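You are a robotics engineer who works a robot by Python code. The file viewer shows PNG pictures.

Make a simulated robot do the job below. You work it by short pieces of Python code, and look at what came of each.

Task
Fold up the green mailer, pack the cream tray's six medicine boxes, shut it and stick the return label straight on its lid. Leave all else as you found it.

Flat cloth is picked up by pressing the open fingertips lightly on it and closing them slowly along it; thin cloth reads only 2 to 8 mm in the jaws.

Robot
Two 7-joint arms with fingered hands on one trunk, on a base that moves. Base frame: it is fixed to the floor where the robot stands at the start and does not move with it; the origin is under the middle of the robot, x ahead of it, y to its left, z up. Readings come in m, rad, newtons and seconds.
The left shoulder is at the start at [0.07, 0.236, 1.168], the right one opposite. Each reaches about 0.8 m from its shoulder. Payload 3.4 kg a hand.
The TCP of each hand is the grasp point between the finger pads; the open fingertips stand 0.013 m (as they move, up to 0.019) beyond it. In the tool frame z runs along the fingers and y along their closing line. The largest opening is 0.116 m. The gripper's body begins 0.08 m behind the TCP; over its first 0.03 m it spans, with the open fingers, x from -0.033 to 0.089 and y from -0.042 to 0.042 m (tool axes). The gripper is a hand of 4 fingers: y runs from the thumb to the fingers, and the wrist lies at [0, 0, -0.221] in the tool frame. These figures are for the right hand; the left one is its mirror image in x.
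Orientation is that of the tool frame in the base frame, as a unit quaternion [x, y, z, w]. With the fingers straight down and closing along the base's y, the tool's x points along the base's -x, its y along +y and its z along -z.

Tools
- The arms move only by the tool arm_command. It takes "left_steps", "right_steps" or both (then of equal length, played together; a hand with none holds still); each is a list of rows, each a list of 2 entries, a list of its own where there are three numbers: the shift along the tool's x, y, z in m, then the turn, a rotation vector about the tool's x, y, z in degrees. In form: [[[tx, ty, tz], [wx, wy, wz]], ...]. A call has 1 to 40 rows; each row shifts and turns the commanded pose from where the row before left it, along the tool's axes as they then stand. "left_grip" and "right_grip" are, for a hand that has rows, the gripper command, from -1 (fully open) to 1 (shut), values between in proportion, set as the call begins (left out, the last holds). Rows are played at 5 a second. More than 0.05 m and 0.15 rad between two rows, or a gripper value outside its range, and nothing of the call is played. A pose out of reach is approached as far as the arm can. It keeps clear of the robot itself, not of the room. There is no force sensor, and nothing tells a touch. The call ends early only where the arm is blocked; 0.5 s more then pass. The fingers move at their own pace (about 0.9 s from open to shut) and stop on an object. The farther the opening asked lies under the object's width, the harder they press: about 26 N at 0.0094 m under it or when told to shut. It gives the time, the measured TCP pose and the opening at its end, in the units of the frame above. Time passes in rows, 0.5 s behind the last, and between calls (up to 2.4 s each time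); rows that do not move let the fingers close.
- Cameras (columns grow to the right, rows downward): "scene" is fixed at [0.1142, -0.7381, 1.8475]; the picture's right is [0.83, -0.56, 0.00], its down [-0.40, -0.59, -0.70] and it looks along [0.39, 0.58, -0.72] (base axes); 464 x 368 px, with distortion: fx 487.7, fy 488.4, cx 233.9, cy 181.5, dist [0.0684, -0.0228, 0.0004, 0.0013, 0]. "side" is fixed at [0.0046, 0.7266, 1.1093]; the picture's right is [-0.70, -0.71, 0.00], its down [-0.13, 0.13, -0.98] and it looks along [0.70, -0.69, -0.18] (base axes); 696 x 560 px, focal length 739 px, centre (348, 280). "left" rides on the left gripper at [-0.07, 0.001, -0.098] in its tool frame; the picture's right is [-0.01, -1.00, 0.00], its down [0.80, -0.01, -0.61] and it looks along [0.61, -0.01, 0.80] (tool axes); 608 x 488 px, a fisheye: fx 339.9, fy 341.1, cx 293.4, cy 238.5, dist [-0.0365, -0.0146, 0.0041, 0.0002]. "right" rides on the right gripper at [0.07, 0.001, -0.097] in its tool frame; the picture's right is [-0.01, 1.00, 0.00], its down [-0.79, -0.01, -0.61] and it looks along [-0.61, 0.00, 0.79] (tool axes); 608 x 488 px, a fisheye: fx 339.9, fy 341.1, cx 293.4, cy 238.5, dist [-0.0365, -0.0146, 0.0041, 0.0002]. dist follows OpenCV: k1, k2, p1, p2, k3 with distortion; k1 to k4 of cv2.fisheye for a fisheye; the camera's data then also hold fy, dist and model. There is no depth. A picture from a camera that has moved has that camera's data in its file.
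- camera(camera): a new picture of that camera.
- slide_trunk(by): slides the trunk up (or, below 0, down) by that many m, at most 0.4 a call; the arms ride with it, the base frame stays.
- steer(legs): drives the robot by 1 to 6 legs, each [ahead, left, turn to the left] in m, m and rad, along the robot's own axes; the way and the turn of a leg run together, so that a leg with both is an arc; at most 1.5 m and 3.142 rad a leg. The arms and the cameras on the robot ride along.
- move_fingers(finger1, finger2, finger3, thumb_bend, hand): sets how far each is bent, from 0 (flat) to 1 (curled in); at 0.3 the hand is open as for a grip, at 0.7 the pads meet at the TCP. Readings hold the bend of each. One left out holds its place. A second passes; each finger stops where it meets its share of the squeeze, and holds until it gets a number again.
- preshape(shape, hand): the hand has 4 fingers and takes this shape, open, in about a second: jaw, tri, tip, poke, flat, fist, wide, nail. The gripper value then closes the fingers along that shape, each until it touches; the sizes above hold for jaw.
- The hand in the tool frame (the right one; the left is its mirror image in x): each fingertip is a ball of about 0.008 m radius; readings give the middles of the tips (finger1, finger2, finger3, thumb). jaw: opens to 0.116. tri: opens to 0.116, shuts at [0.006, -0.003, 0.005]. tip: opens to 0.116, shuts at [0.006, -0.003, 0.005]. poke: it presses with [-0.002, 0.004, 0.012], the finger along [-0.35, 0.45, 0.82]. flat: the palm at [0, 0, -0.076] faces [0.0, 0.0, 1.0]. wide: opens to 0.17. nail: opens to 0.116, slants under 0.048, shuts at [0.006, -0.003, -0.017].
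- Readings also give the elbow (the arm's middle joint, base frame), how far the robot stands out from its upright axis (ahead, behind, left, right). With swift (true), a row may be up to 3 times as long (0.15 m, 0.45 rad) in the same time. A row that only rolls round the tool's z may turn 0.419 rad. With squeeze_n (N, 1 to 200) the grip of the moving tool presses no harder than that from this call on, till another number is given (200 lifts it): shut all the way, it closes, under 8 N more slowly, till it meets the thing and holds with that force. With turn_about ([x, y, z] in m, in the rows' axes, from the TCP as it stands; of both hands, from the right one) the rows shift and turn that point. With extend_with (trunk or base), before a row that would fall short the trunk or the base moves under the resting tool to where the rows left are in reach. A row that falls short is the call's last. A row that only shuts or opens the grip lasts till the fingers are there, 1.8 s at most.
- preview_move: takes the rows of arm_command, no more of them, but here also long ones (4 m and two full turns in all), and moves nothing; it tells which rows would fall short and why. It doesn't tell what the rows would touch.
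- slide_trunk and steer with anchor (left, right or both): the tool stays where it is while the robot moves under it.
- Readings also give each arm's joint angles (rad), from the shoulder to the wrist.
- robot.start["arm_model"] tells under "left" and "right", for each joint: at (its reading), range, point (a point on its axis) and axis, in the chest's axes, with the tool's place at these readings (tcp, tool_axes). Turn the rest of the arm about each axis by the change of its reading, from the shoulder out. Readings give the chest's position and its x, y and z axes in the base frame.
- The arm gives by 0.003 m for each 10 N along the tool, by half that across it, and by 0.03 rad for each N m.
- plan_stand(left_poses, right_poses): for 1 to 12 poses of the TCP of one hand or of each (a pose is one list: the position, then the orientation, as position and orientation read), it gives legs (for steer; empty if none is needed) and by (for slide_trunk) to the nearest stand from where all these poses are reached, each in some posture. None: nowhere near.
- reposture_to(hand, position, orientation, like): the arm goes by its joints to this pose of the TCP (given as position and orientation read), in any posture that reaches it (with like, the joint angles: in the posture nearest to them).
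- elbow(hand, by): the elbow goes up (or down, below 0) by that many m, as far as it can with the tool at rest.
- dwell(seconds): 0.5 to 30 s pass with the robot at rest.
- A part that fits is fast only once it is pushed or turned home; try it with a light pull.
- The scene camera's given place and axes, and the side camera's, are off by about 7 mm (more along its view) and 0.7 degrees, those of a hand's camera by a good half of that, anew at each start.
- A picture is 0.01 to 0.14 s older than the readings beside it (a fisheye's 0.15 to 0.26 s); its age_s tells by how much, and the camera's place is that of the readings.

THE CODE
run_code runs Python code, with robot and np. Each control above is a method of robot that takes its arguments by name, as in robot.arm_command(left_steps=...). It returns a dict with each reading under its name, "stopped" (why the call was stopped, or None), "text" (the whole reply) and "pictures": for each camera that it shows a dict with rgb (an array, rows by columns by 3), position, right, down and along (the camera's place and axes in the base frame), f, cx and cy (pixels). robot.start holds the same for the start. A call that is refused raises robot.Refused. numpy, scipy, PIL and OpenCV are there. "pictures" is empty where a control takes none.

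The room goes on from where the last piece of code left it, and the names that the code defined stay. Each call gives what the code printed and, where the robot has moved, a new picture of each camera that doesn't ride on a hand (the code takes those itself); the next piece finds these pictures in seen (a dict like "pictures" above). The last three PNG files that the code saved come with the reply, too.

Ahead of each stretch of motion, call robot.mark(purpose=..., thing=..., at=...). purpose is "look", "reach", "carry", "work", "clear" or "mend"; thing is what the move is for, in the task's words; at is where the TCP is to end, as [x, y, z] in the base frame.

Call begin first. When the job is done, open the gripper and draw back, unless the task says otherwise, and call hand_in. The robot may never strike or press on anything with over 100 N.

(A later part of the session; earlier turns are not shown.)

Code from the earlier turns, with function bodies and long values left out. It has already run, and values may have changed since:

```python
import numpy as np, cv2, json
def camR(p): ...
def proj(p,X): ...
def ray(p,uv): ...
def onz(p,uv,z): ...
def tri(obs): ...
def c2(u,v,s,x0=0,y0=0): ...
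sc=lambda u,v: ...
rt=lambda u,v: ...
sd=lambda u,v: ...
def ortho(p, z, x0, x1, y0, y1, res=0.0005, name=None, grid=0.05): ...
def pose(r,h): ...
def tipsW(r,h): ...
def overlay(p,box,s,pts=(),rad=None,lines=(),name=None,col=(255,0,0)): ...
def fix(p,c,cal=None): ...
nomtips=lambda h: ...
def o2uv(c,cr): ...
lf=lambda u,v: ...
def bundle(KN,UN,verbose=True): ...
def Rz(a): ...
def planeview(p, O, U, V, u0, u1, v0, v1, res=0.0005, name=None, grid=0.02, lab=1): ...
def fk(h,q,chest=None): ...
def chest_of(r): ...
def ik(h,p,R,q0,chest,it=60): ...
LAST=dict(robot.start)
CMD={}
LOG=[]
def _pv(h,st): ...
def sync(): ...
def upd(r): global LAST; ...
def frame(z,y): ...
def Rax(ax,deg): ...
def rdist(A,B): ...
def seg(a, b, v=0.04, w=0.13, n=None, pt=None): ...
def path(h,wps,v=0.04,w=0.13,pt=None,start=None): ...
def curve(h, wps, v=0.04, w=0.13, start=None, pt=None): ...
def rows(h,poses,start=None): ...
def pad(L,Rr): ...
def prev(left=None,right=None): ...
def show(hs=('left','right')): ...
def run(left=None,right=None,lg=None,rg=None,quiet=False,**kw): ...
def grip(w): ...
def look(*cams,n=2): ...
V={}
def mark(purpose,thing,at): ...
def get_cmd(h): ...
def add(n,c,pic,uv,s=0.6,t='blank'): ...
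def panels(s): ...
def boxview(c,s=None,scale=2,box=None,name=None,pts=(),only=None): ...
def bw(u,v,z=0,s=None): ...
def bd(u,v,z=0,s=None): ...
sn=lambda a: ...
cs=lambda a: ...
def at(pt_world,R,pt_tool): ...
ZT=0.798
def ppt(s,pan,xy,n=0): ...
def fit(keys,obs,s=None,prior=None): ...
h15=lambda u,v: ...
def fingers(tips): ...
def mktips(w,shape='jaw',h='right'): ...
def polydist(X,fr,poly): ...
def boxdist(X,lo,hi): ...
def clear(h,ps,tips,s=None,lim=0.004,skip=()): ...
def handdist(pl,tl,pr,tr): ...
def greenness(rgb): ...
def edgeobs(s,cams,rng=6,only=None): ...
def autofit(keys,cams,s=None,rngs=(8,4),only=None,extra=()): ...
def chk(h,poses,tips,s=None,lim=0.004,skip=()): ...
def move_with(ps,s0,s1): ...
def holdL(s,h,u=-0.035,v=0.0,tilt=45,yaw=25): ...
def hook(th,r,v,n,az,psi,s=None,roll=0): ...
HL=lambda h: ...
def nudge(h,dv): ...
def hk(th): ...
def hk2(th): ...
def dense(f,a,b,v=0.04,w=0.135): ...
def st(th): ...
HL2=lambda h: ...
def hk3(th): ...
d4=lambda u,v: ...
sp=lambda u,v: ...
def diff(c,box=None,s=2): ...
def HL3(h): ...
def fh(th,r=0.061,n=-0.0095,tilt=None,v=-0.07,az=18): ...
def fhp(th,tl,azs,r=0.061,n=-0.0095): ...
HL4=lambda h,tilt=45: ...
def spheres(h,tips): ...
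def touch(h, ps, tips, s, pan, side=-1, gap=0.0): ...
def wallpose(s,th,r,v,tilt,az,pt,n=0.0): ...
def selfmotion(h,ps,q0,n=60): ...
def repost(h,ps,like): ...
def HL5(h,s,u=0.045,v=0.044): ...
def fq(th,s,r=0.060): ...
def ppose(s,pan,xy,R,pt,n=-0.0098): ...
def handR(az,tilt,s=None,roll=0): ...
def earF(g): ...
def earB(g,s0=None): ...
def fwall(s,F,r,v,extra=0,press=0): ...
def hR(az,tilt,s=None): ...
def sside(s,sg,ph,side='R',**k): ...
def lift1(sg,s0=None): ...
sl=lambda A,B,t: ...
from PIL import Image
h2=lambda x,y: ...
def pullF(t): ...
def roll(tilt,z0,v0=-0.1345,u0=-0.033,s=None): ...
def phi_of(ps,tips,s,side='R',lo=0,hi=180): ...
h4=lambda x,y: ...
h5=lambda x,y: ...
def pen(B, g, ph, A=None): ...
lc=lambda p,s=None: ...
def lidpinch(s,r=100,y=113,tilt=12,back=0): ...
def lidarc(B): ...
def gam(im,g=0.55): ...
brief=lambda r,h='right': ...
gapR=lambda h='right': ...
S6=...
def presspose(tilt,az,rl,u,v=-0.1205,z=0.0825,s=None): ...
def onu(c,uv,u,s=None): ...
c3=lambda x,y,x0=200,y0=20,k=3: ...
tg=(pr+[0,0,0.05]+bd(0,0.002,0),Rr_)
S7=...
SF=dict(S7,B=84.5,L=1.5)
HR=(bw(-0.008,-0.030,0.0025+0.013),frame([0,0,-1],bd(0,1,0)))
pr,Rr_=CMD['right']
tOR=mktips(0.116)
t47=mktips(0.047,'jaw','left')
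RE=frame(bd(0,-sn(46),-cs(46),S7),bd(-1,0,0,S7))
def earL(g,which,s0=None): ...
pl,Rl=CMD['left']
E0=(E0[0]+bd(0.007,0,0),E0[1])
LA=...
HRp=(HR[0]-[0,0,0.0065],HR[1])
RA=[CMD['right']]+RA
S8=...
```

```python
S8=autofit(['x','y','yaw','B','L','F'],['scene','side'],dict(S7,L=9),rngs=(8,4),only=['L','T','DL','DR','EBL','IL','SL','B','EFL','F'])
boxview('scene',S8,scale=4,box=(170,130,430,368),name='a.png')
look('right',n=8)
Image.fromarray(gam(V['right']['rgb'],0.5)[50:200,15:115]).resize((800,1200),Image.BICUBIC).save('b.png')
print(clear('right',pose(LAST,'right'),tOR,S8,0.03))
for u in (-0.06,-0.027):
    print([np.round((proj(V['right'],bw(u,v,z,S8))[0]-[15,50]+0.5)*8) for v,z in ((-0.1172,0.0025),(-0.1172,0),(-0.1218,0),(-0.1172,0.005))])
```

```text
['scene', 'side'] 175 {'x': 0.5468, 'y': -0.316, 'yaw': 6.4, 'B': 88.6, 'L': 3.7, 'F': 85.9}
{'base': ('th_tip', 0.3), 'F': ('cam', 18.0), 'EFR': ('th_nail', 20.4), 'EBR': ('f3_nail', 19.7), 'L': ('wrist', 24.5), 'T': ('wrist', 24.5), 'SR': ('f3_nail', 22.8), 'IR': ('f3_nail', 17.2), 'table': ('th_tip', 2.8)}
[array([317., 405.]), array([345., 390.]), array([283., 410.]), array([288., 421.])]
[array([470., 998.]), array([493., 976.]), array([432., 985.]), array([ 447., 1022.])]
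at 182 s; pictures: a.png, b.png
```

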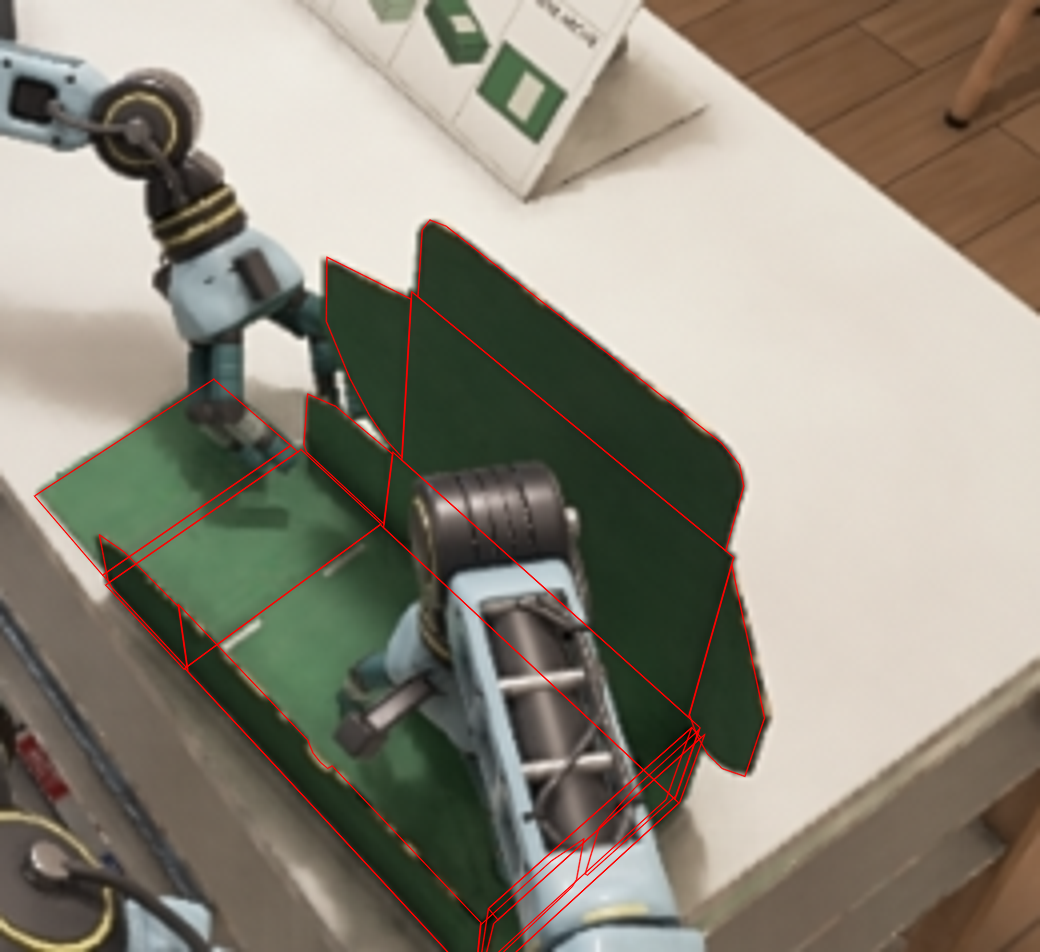

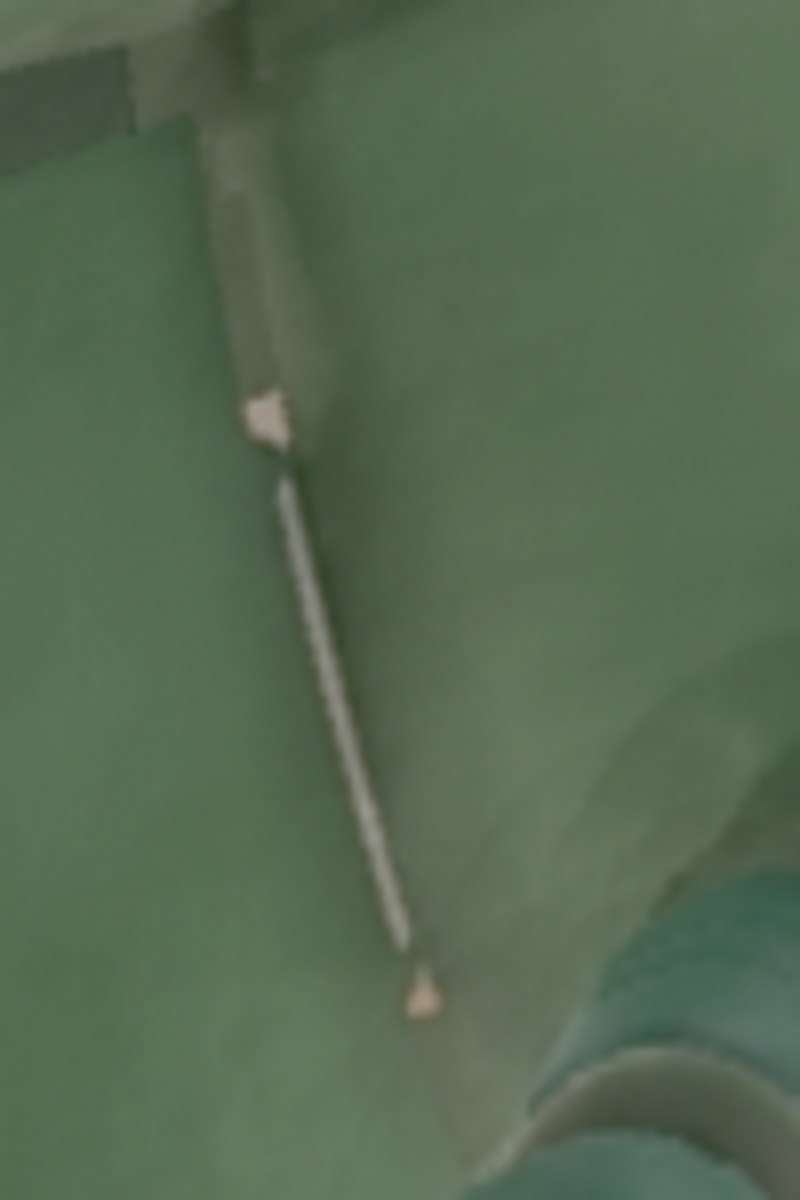

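```python
pc,Rc=pose(LAST,'right'); cur=V['right']
def camat(t):
    r=min([x for x in LOG if 'right_position' in x],key=lambda x:abs(x['t']-t)); p,R=pose(r,'right'); T=R@Rc.T; d=dict(cur)
    d['position']=p+T@(np.array(cur['position'])-pc)
    for k in ('right','down','along'): d[k]=T@np.array(cur[k])
    return d
def onzl(pic,uv,z,s):
    d=ray(pic,uv)[0]; o=np.array(pic['position']); return lc(o+d*(ZT+z-o[2])/d[2],s)
P1=camat(167.0); P2=camat(177.5)
for nm,xy,z in (('wall end top in',(178,118),0.080),('wall end top out',(180,55),0.080),('foot inner',(386,148),0.004),('foot outer',(352,148),0.004),('slot inner edge',(392,280),0.0023),('slot inner edge back',(378,540),0.0023),('outer top out',(53,263),0.079),('inner top in',(275,403),0.082)):
    print('P1',nm,onzl(P1,c3(*xy),z,S6))
for nm,xy,z in (('wall end top in',(563,40),0.080),('wall end top out',(563,15),0.080),('foot inner',(607,103),0.004),('foot outer',(587,103),0.004),('outer top out',(501,100),0.079),('inner top in',(607,154),0.082)):
    print('P2',nm,onzl(P2,h2(*xy),z,S7))
```

```text
P1 wall end top in [ -87.8 -128.2   80. ]
P1 wall end top out [ -90.2 -128.2   80. ]
P1 foot inner [ -75.8 -123.2    4. ]
P1 foot outer [ -75.5 -126.8    4. ]
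P1 slot inner edge [ -59.9 -121.6    2.3]
P1 slot inner edge back [ -25.  -120.9    2.3]
P1 outer top out [ -81.9 -133.6   79. ]
P1 inner top in [ -77.6 -124.3   82. ]
P2 wall end top in [ -89.3 -126.6   80. ]
P2 wall end top out [ -91.5 -126.7   80. ]
P2 foot inner [ -76.7 -120.8    4. ]
P2 foot outer [ -76.6 -124.6    4. ]
P2 outer top out [ -83.9 -131.7   79. ]
P2 inner top in [ -79.6 -122.9   82. ]
at 182 s; pictures: none, as the robot has not moved
```

```python
SF=dict(S8,B=87.5,L=4.8); S2=SF; BX=dict(SF)
EB,_=dense(lambda g:earL(g,'B')[0],0,131,v=0.028); EB=[earL(0,'B')[0]]+EB
F0=earL(0,'F',dict(SF,EBL=68))[0]
way=curve('left',[(bw(-0.002,0.185,0.046),RE),(bw(-0.03,0.238,0.046),RE),(bw(-0.068,0.232,0.044),RE),(F0[0]+bd(-0.006,0,0),RE)],v=0.04,start=EB[-1])
chk('left',way[2:],t47,dict(SF,EBL=62),lim=0.006)
EF,_=dense(lambda g:earL(g,'F',dict(SF,EBL=68))[0],0,131,v=0.028)
print(len(EB),len(way),len(EF),lc(EF[-1][0]))
if prev(EB+way+EF):
    mark('work','left ears of the mailer',EF[-1][0]); run(EB+way)
    look('scene','left')
    boxview('scene',dict(SF,EBL=68),scale=4,box=(170,130,430,368),name='a.png'); boxview('left',dict(SF,EBL=68),scale=1.5,name='c.png')
```

```text
left 3 {'EFL': ('f2_tip', 6.0)}
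6 6 5 [ -1.1 108.5  44.7]
every row is in reach
t 184.7
left p [ 0.4571 -0.1325  0.8398] err mm [-0.2 -0.1  1.5] deg [ 0.1  0.  -0.1] w 0.0469 q [ 0.73  1.24 -1.32  2.34 -1.72  0.64  0.98] elb [0.29 0.28 1.07]
at 185 s; pictures: scene, side, a.png, c.png
```

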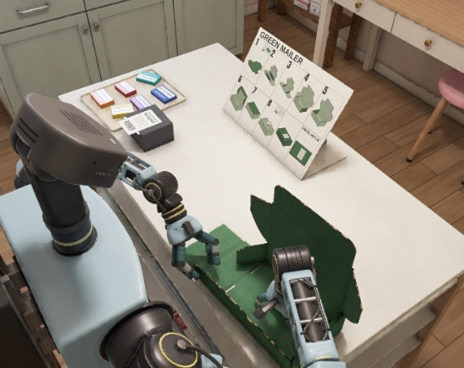

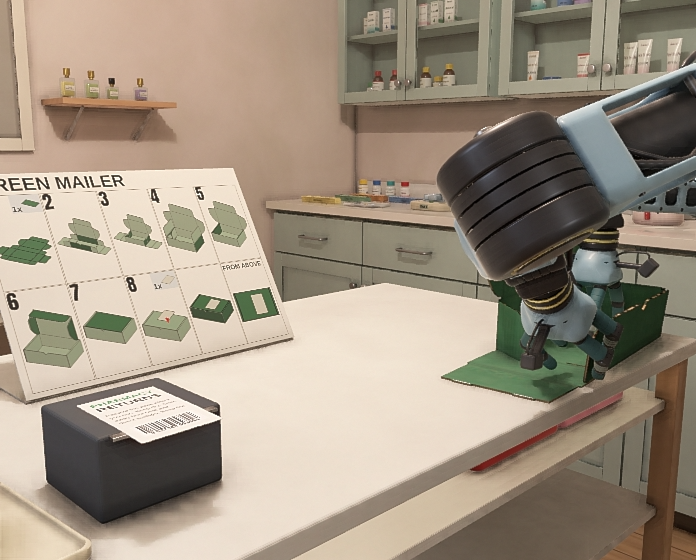

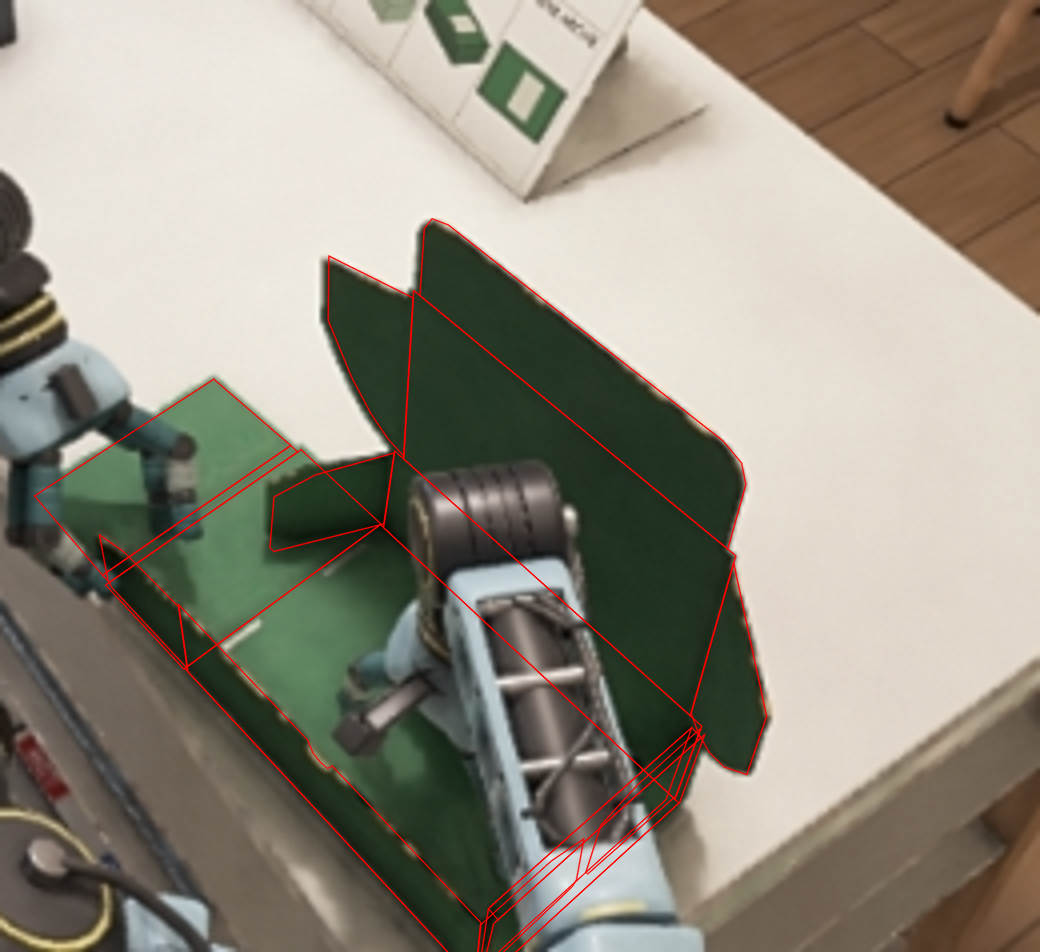

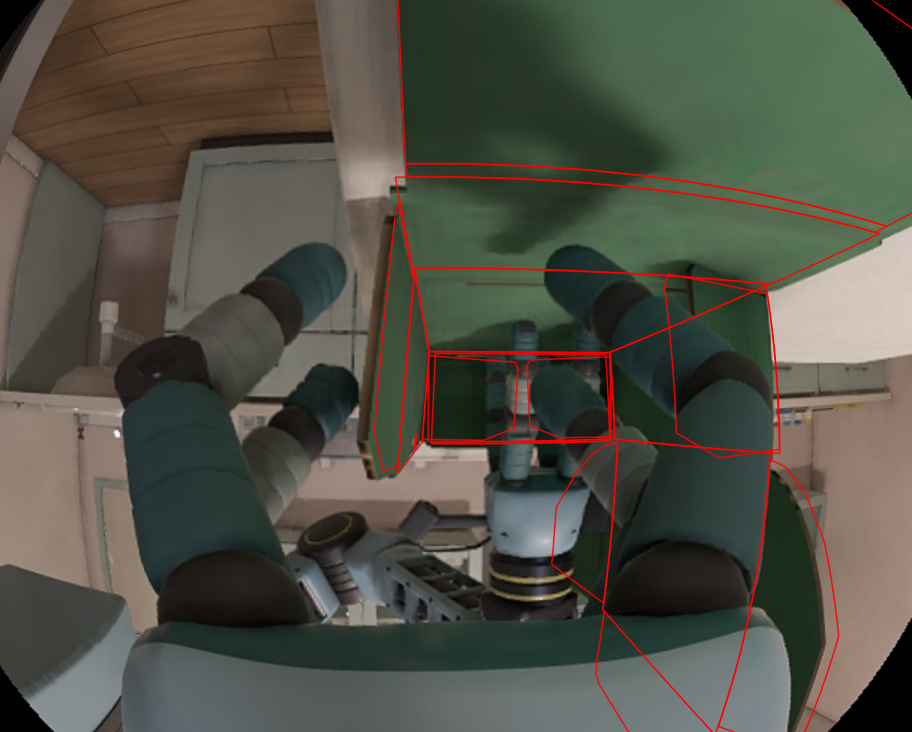

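```python
mark('work','left ears of the mailer',EF[-1][0]); run([F0]+EF)
look('scene','left','right')
s=dict(SF,EBL=130,EFL=130)
boxview('scene',s,scale=4,box=(170,130,430,368),name='a.png'); boxview('left',s,scale=1.5,name='c.png'); boxview('right',s,scale=1.5,name='b.png')
```

```text
t 186.6
left p [ 0.5322 -0.2103  0.8425] err mm [-1.3 -2.1 -0.2] deg [ 0.1 -0.1 -0.7] w 0.0452 q [ 0.89  0.84 -1.33  2.03 -1.75  0.78  1.09] elb [0.37 0.22 1.03]
at 187 s; pictures: scene, side, a.png, c.png, b.png
```

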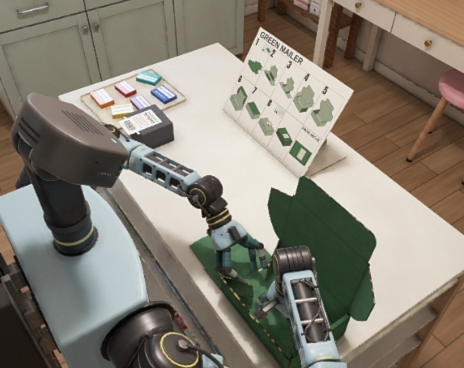

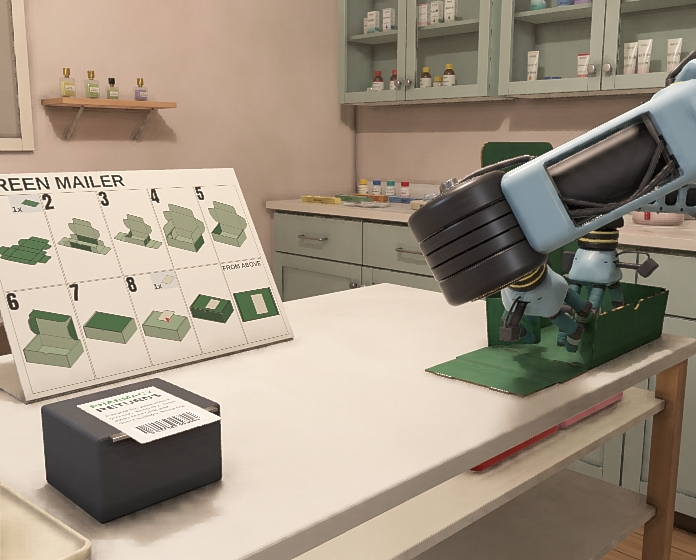

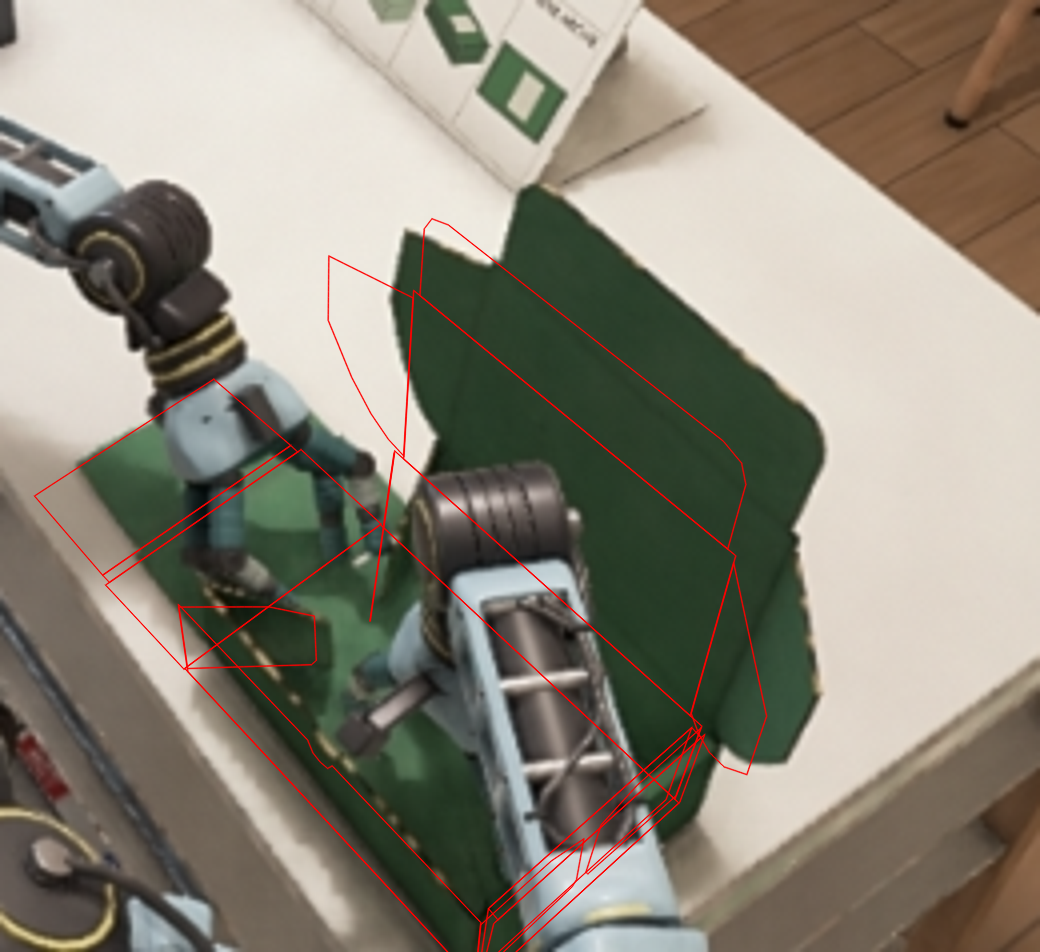

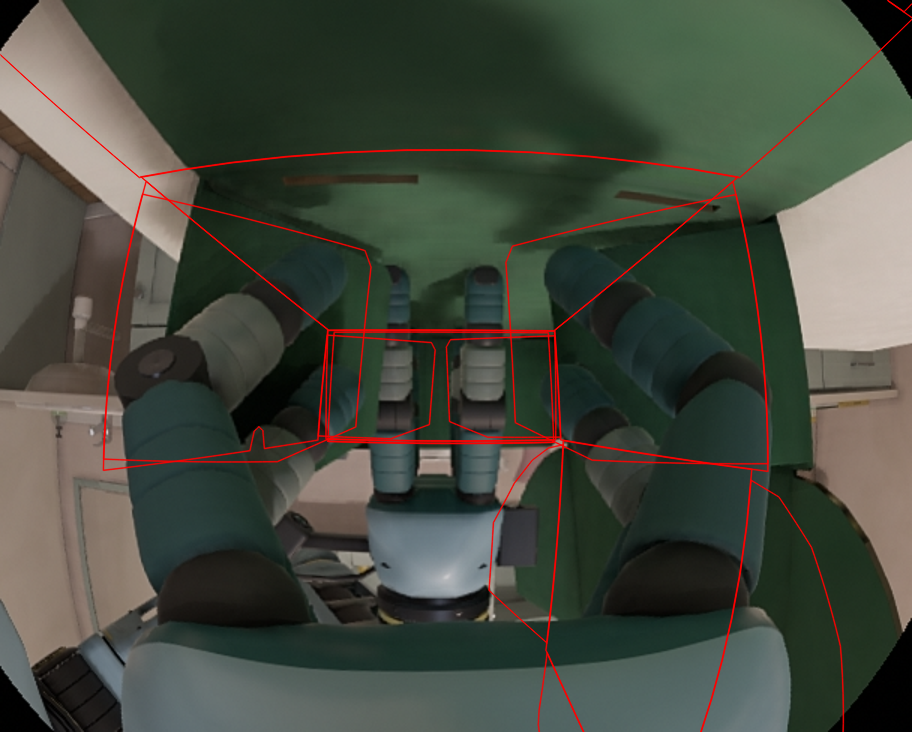

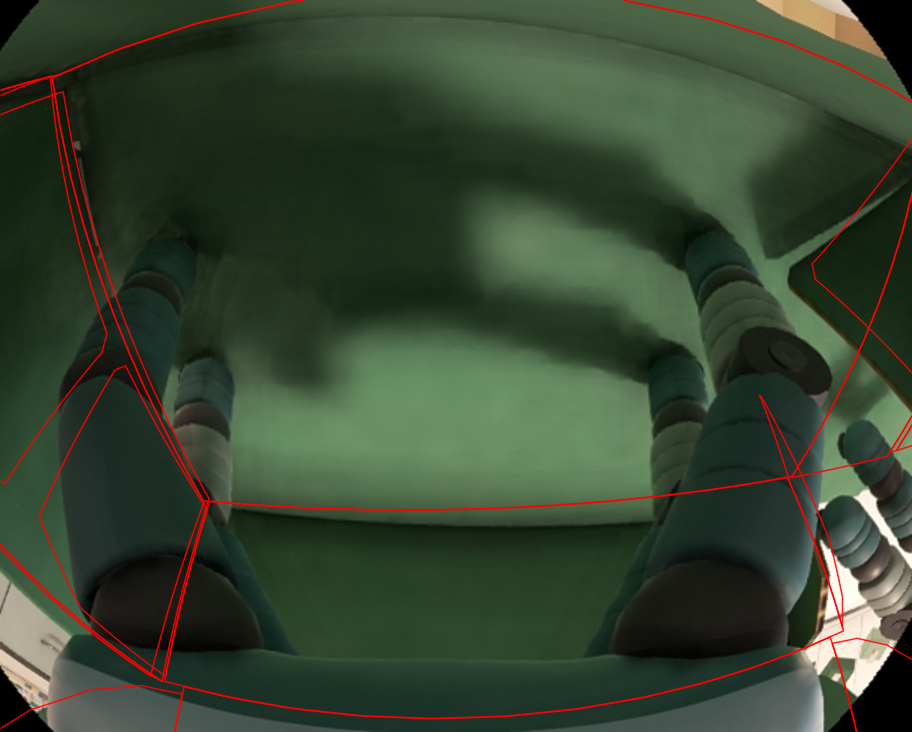

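```python
best=max(((len(edgeobs(dict(s,B=B,yaw=yw,x=x,L=3),['scene','side'],3,['L','T','DL','DR','IL','SL'])),B,yw,x) for B in range(72,90,2) for yw in (-2,0,2) for x in (0.552,0.557,0.562))); print(best)
S9=autofit(['x','y','yaw','B','L','F'],['scene','side'],dict(s,B=best[1],yaw=best[2],x=best[3],L=3),rngs=(8,4),only=['L','T','DL','DR','IL','SL','B','F'])
boxview('left',S9,scale=1.5,name='c.png'); boxview('side',S9,scale=4,box=(400,130,696,410),name='a.png')
look('right',n=8)
Image.fromarray(gam(V['right']['rgb'],0.45)[50:200,15:115]).resize((800,1200),Image.BICUBIC).save('b.png')
show()
```

```text
(97, 80, 2, 0.557)
['scene', 'side'] 150 {'x': 0.5523, 'y': -0.3189, 'yaw': 1.9, 'B': 79.0, 'L': 3.6, 'F': 89.1}
left p [ 0.5322 -0.2103  0.8425] err mm [-1.3 -2.1 -0.2] deg [ 0.1 -0.1 -0.7] w 0.0452 q [ 0.89  0.84 -1.33  2.03 -1.75  0.78  1.09] elb [0.37 0.22 1.03]
right p [ 0.5457 -0.3429  0.8129] err mm [1.9 1.  5.9] deg [ 0.2 -0.8 -0.6] w 0.1155 q [ 0.93  0.75 -1.23  1.98  1.1  -1.63 -0.52] elb [ 0.39 -0.61  1.03]
at 187 s; pictures: c.png, a.png, b.png
```

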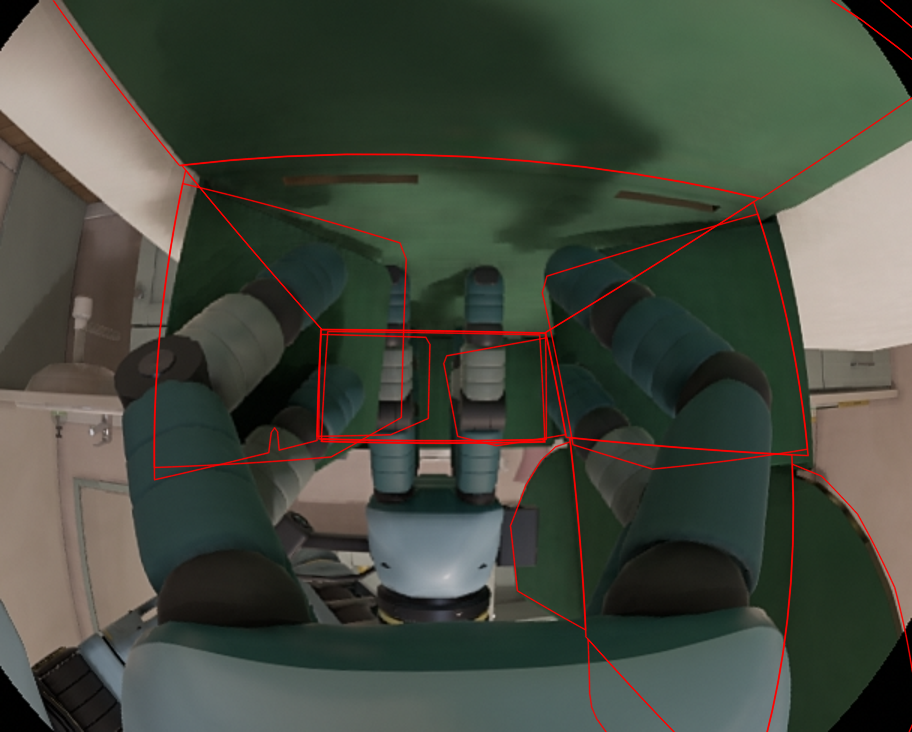

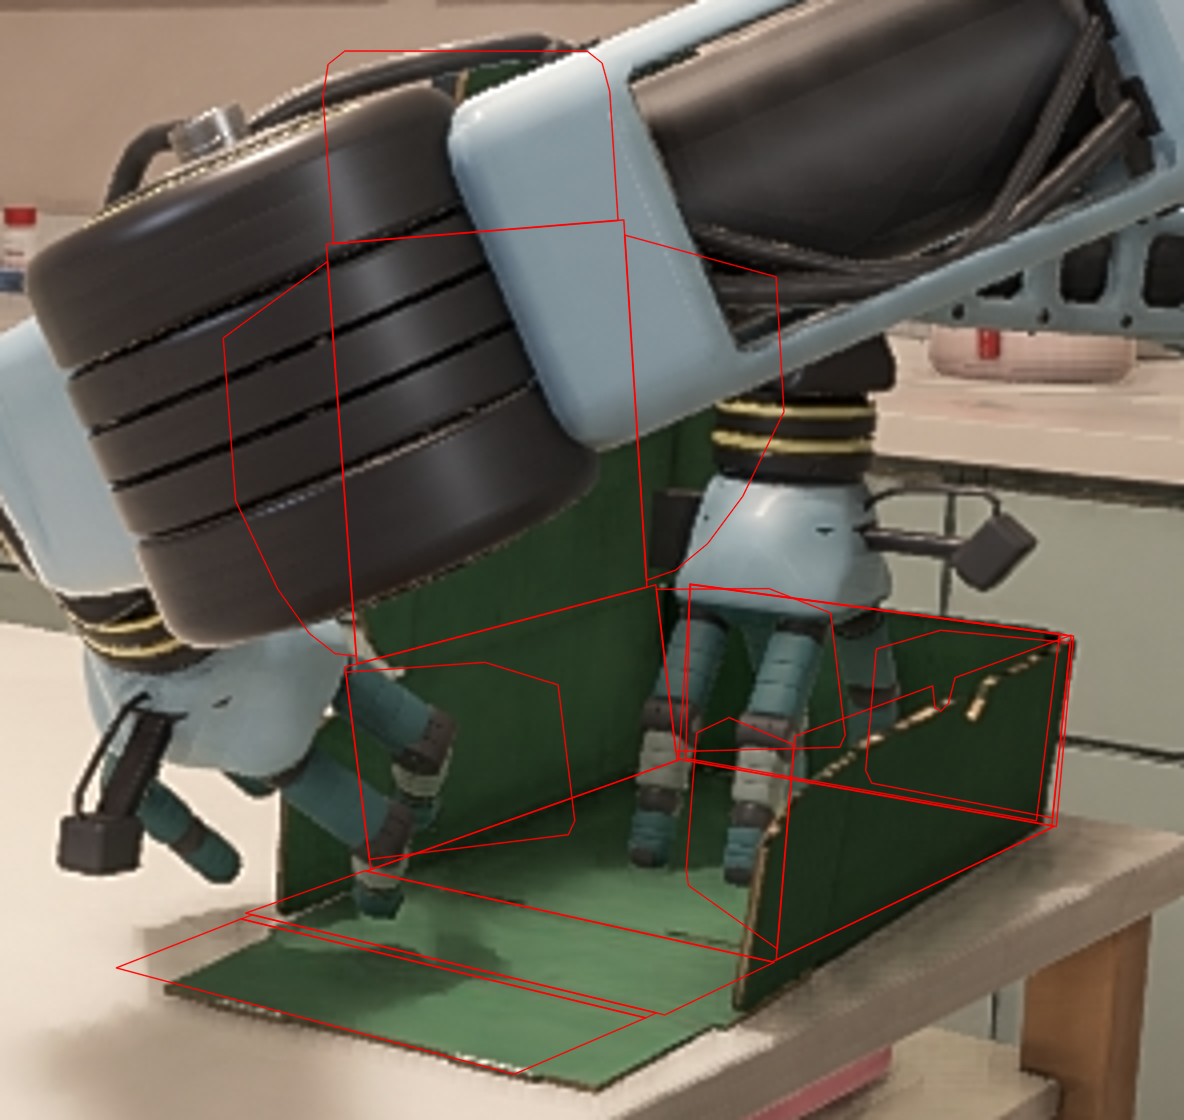

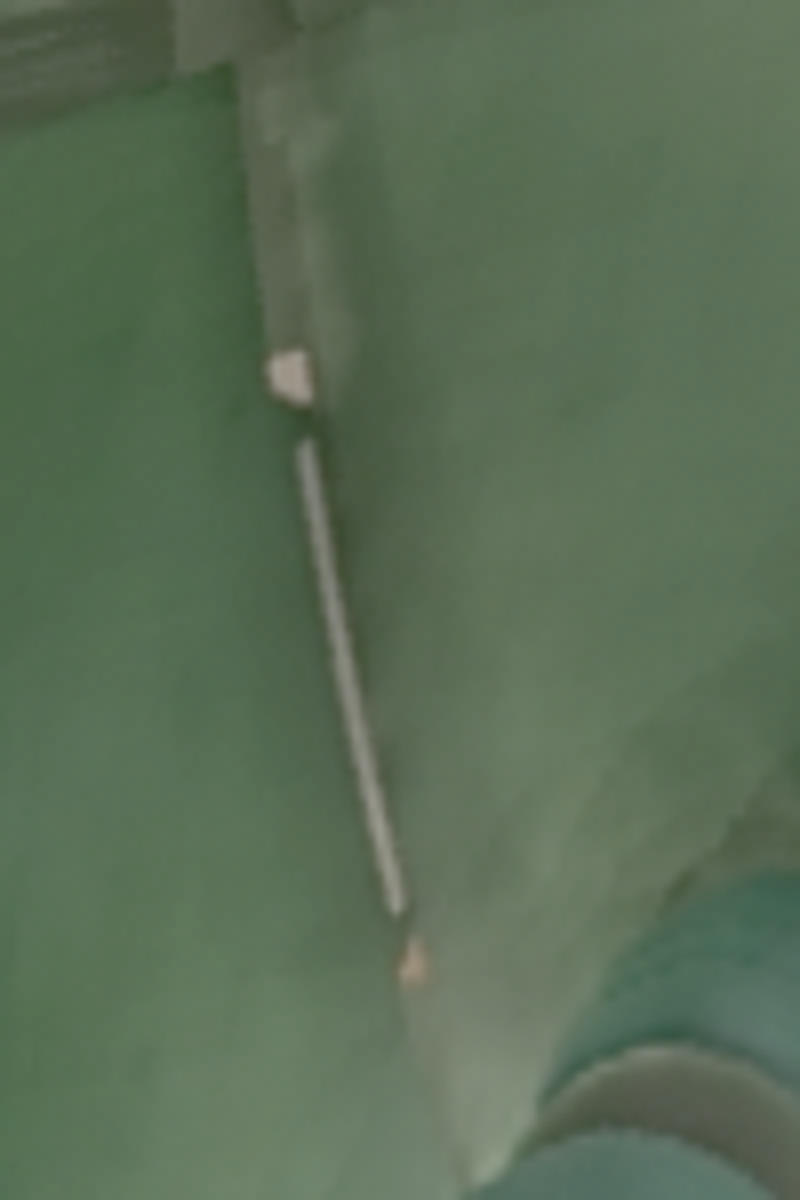

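```python
look('scene','side','left')
S9=autofit(['x','y','yaw','B','L','F'],['scene','side'],dict(S9,yaw=0.5,x=0.557),rngs=(10,6,4),only=['L','T','DL','DR','IL','SL','B','F'])
obs=[('left','base',(-60,121.6,1.2),h15(283,180)),('left','base',(-27,121.6,1.2),h15(418,176)),('left','base',(60,121.6,1.2),h15(719,206)),('left','base',(27,121.6,1.2),h15(619,192))]
fit(['x','y','yaw'],obs,S9)
S9=fit(['EFL','EBL'],[('right','EFL',(78,9,0),h15(790,272))],S9) if False else S9
boxview('left',S9,scale=1.5,name='c.png'); boxview('side',S9,scale=4,box=(400,130,696,410),name='a.png'); boxview('scene',S9,scale=4,box=(170,130,430,368),name='b.png')
for pan in ('EFL','EBL'):
    for g in (115,120,125,130,135): print(pan,g,clear('left',pose(LAST,'left'),t47,dict(S9,**{pan:g}),0.02).get(pan))
```

```text
['scene', 'side'] 196 {'x': 0.5554, 'y': -0.3184, 'yaw': 1.5, 'B': 81.4, 'L': 1.4, 'F': 87.9}
{'x': 0.5649, 'y': -0.3237, 'yaw': 4.1} res [ 7.3 -0.6  0.5  0.1 -2.4 -2.6 -1.  -2.6]
EFL 115 ('f2_mid', -9.0)
EFL 120 ('f2_mid', -10.8)
EFL 125 ('f2_mid', -10.5)
EFL 130 ('f2_dist', -9.6)
EFL 135 ('f2_tip', -8.9)
EBL 115 ('f3_tip', -1.8)
EBL 120 ('f3_nail', 2.1)
EBL 125 ('f3_nail', 8.8)
EBL 130 ('f3_nail', 15.6)
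EBL 135 None
at 187 s; pictures: c.png, a.png, b.png
```

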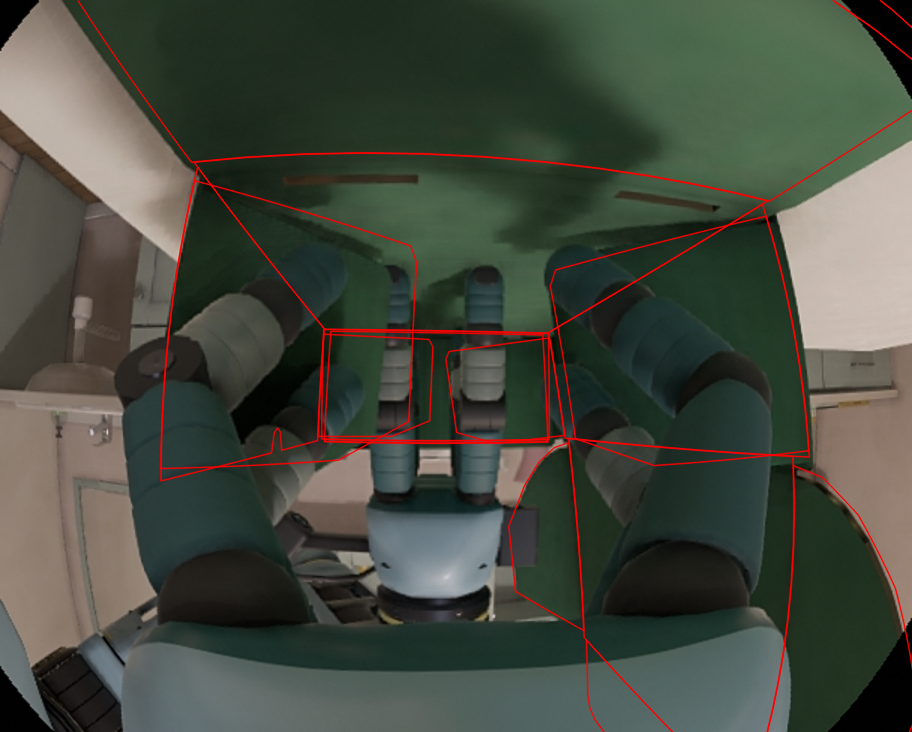

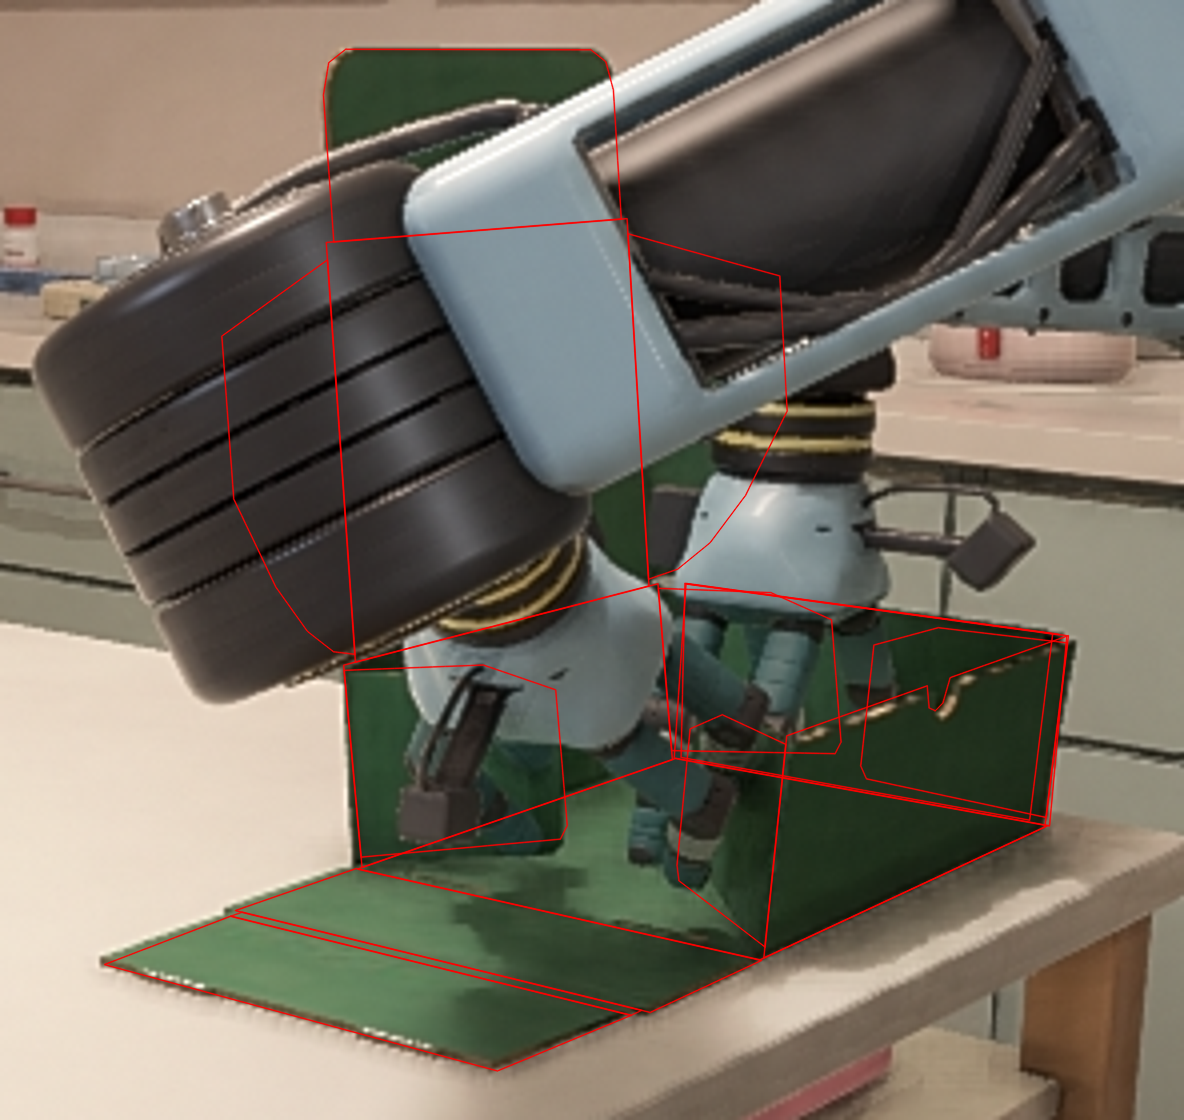

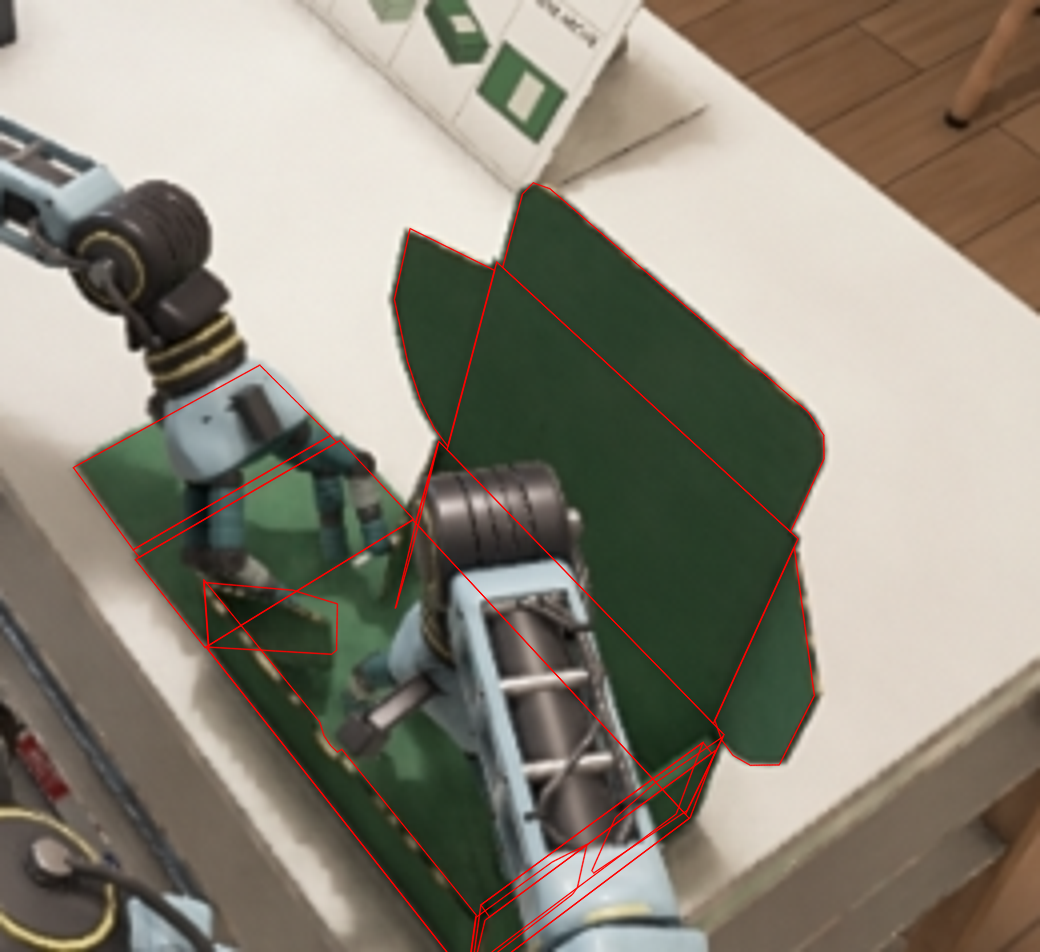

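```python
SF=dict(S9,F=85.5); S2=SF; BX=dict(SF)
RE=frame(bd(0,-sn(46),-cs(46),SF),bd(-1,0,0,SF))
a,b=earL(131,'B')[0],earL(131,'F')[0]; mid=((a[0]+b[0])/2,RE); print(lc(a[0]),lc(b[0]),lc(CMD['left'][0]))
mark('work','left ears of the mailer',mid[0]); run(seg(CMD['left'],mid,n=2))
r=upd(robot.dwell(seconds=20)); print(r['t']); show()
look()
s=dict(SF,EBL=130,EFL=130)
s=autofit(['x','y','yaw','B','L','F'],['scene','side'],s,rngs=(6,4),only=['L','T','DL','DR','IL','SL','B','F'])
boxview('scene',s,scale=4,box=(170,130,430,368),name='a.png'); boxview('left',s,scale=1.5,name='c.png')
```

```text
[  5.6 109.   48.3] [ -1.7 108.9  45. ] [-18.9 110.7  44.7]
t 187.9
left p [ 0.554  -0.2096  0.8441] err mm [-0.4 -0.1 -0.6] deg [ 0.   0.1 -0. ] w 0.0467 q [ 0.92  0.78 -1.3   1.91 -1.61  0.83  0.92] elb [0.38 0.2  1.03]
208.0
left p [ 0.5539 -0.2097  0.8443] err mm [-0.5 -0.2 -0.4] deg [ 0.   0.1 -0. ] w 0.0468 q [ 0.92  0.78 -1.3   1.91 -1.61  0.83  0.92] elb [0.38 0.2  1.03]
right p [ 0.5438 -0.3429  0.8147] err mm [0.  1.  7.7] deg [-0.1 -0.1 -0.1] w 0.116 q [ 0.94  0.74 -1.23  1.98  1.1  -1.64 -0.53] elb [ 0.39 -0.61  1.03]
['scene', 'side'] 188 {'x': 0.5555, 'y': -0.3187, 'yaw': 1.5, 'B': 82.1, 'L': 0.6, 'F': 87.9}
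at 208 s; pictures: scene, side, a.png, c.png
```

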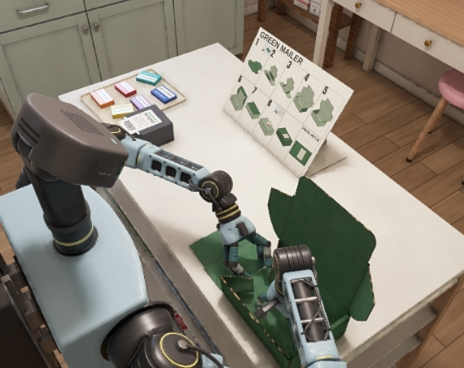

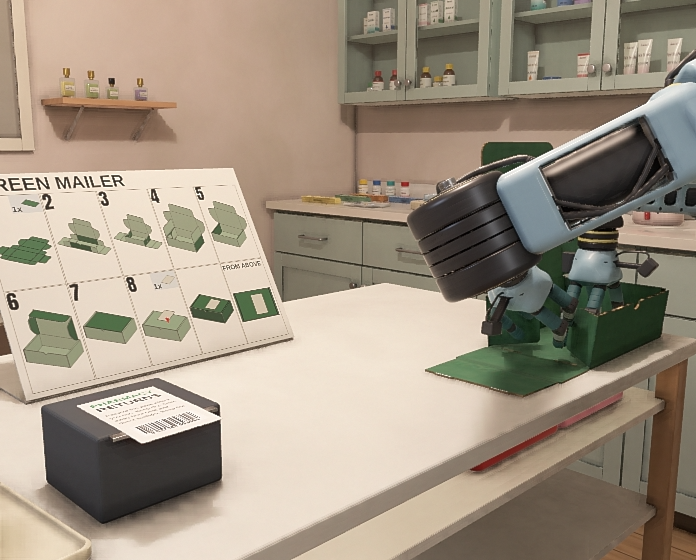

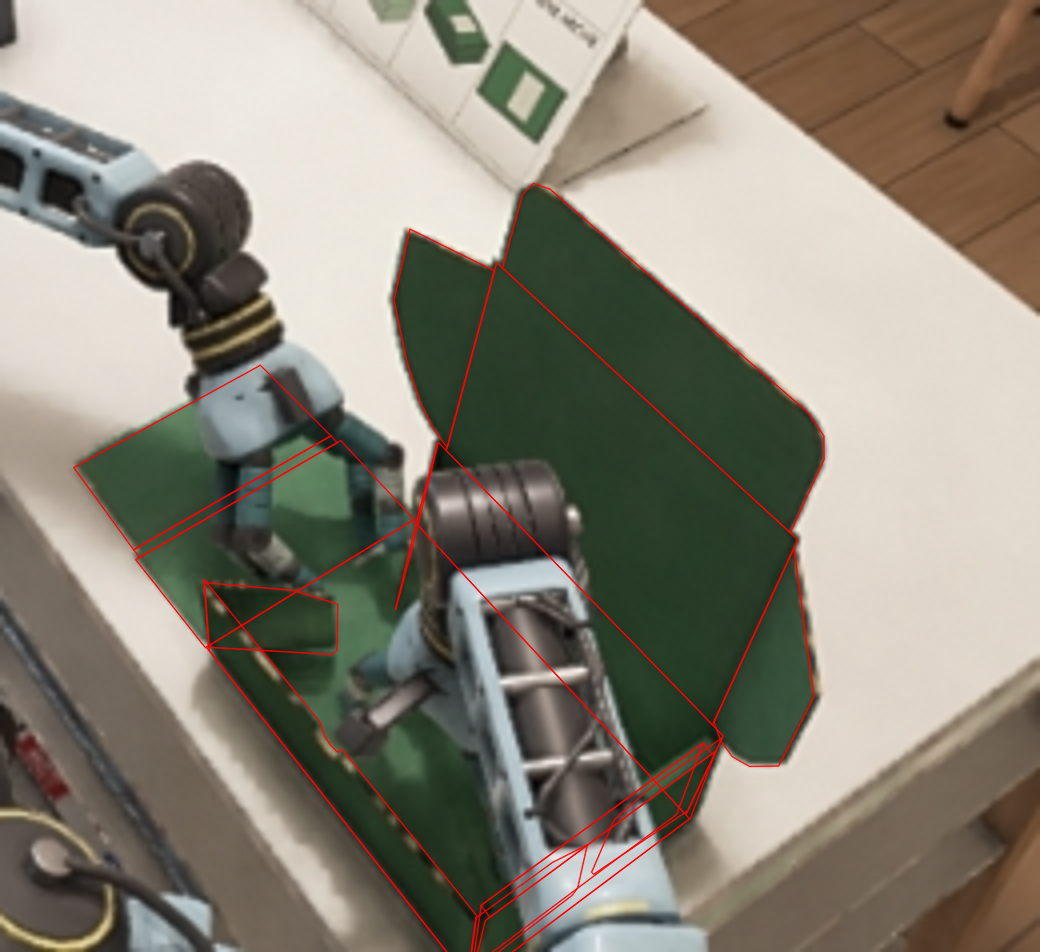

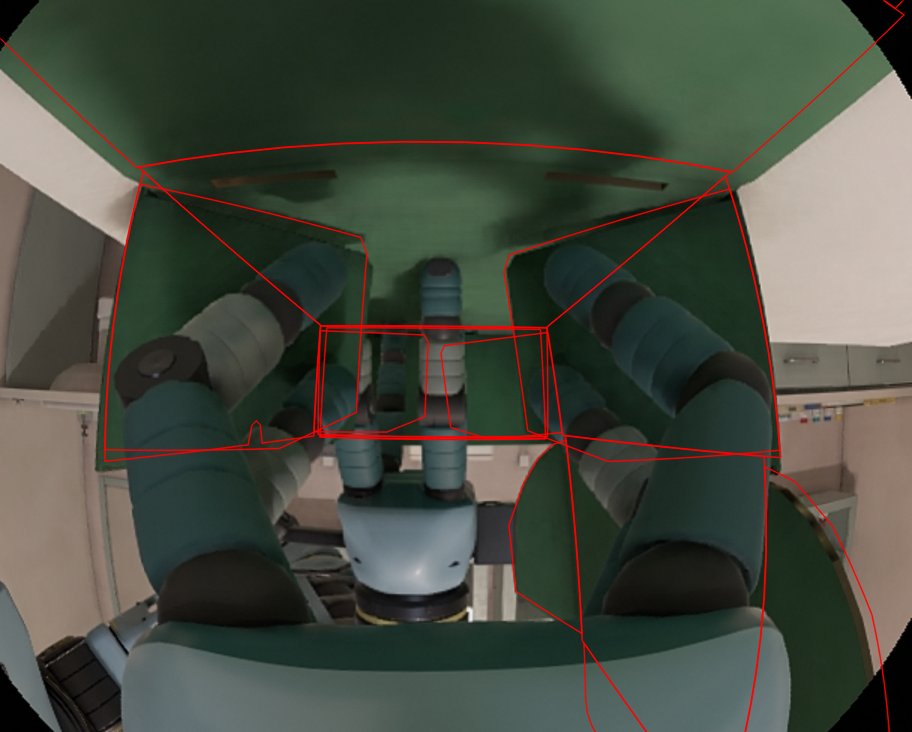

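```python
SF=dict(s,F=86); S2=SF; BX=dict(SF)
RW=handR(-90,68,SF,180); W0=(bw(-0.018,0.325,0.062),RW)
pl,Rl=CMD['left']
LA=curve('left',[(bw(0.001,0.185,0.052),RE),(bw(-0.008,0.26,0.068),sl(RE,RW,0.45)),W0],v=0.04,w=0.14); print(len(LA))
chk('left',LA[2:],t47,dict(SF,EFL=70,EBL=70),lim=0.012)
q=LAST['left_joint angles']
for ps in LA[::3]+[W0]: q,e=ik('left',ps[0],ps[1],q,chest_of(LAST)); print(np.round(q,2),round(e,4))
if prev(LA):
    mark('reach','left side flap of the mailer',W0[0]); run(LA)
look()
s=dict(SF,EBL=75,EFL=75)
s=autofit(['x','y','yaw','B','L','F'],['scene','side'],s,rngs=(6,4),only=['L','T','DL','DR','IL','SL','B','F'])
boxview('scene',s,scale=5,box=(170,170,370,368),name='a.png'); boxview('left',s,scale=1.5,name='c.png'); boxview('right',s,scale=1.5,name='b.png')
```

```text
14
[ 0.9   0.9  -1.27  1.93 -1.51  0.84  0.8 ] 0.0
[ 0.79  1.15 -1.17  2.   -1.27  0.8   0.26] 0.0
[ 0.64  1.28 -1.06  2.   -1.01  0.76 -0.41] 0.0
[ 0.49  1.34 -0.96  1.92 -0.74  0.83 -1.1 ] 0.0
[ 0.4   1.33 -0.89  1.78 -0.58  0.99 -1.68] 0.0001
[ 0.38  1.31 -0.87  1.73 -0.56  1.06 -1.84] 0.0
every row is in reach
t 211.5
left p [0.5294 0.0065 0.8605] err mm [0.5 0.8 0.5] deg [ 0.   0.1 -0.2] w 0.0462 q [ 0.39  1.32 -0.88  1.74 -0.56  1.05 -1.84] elb [0.26 0.29 1.08]
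['scene', 'side'] 178 {'x': 0.5556, 'y': -0.3182, 'yaw': 1.5, 'B': 81.7, 'L': 1.1, 'F': 86.7}
at 211 s; pictures: scene, side, a.png, c.png, b.png
```

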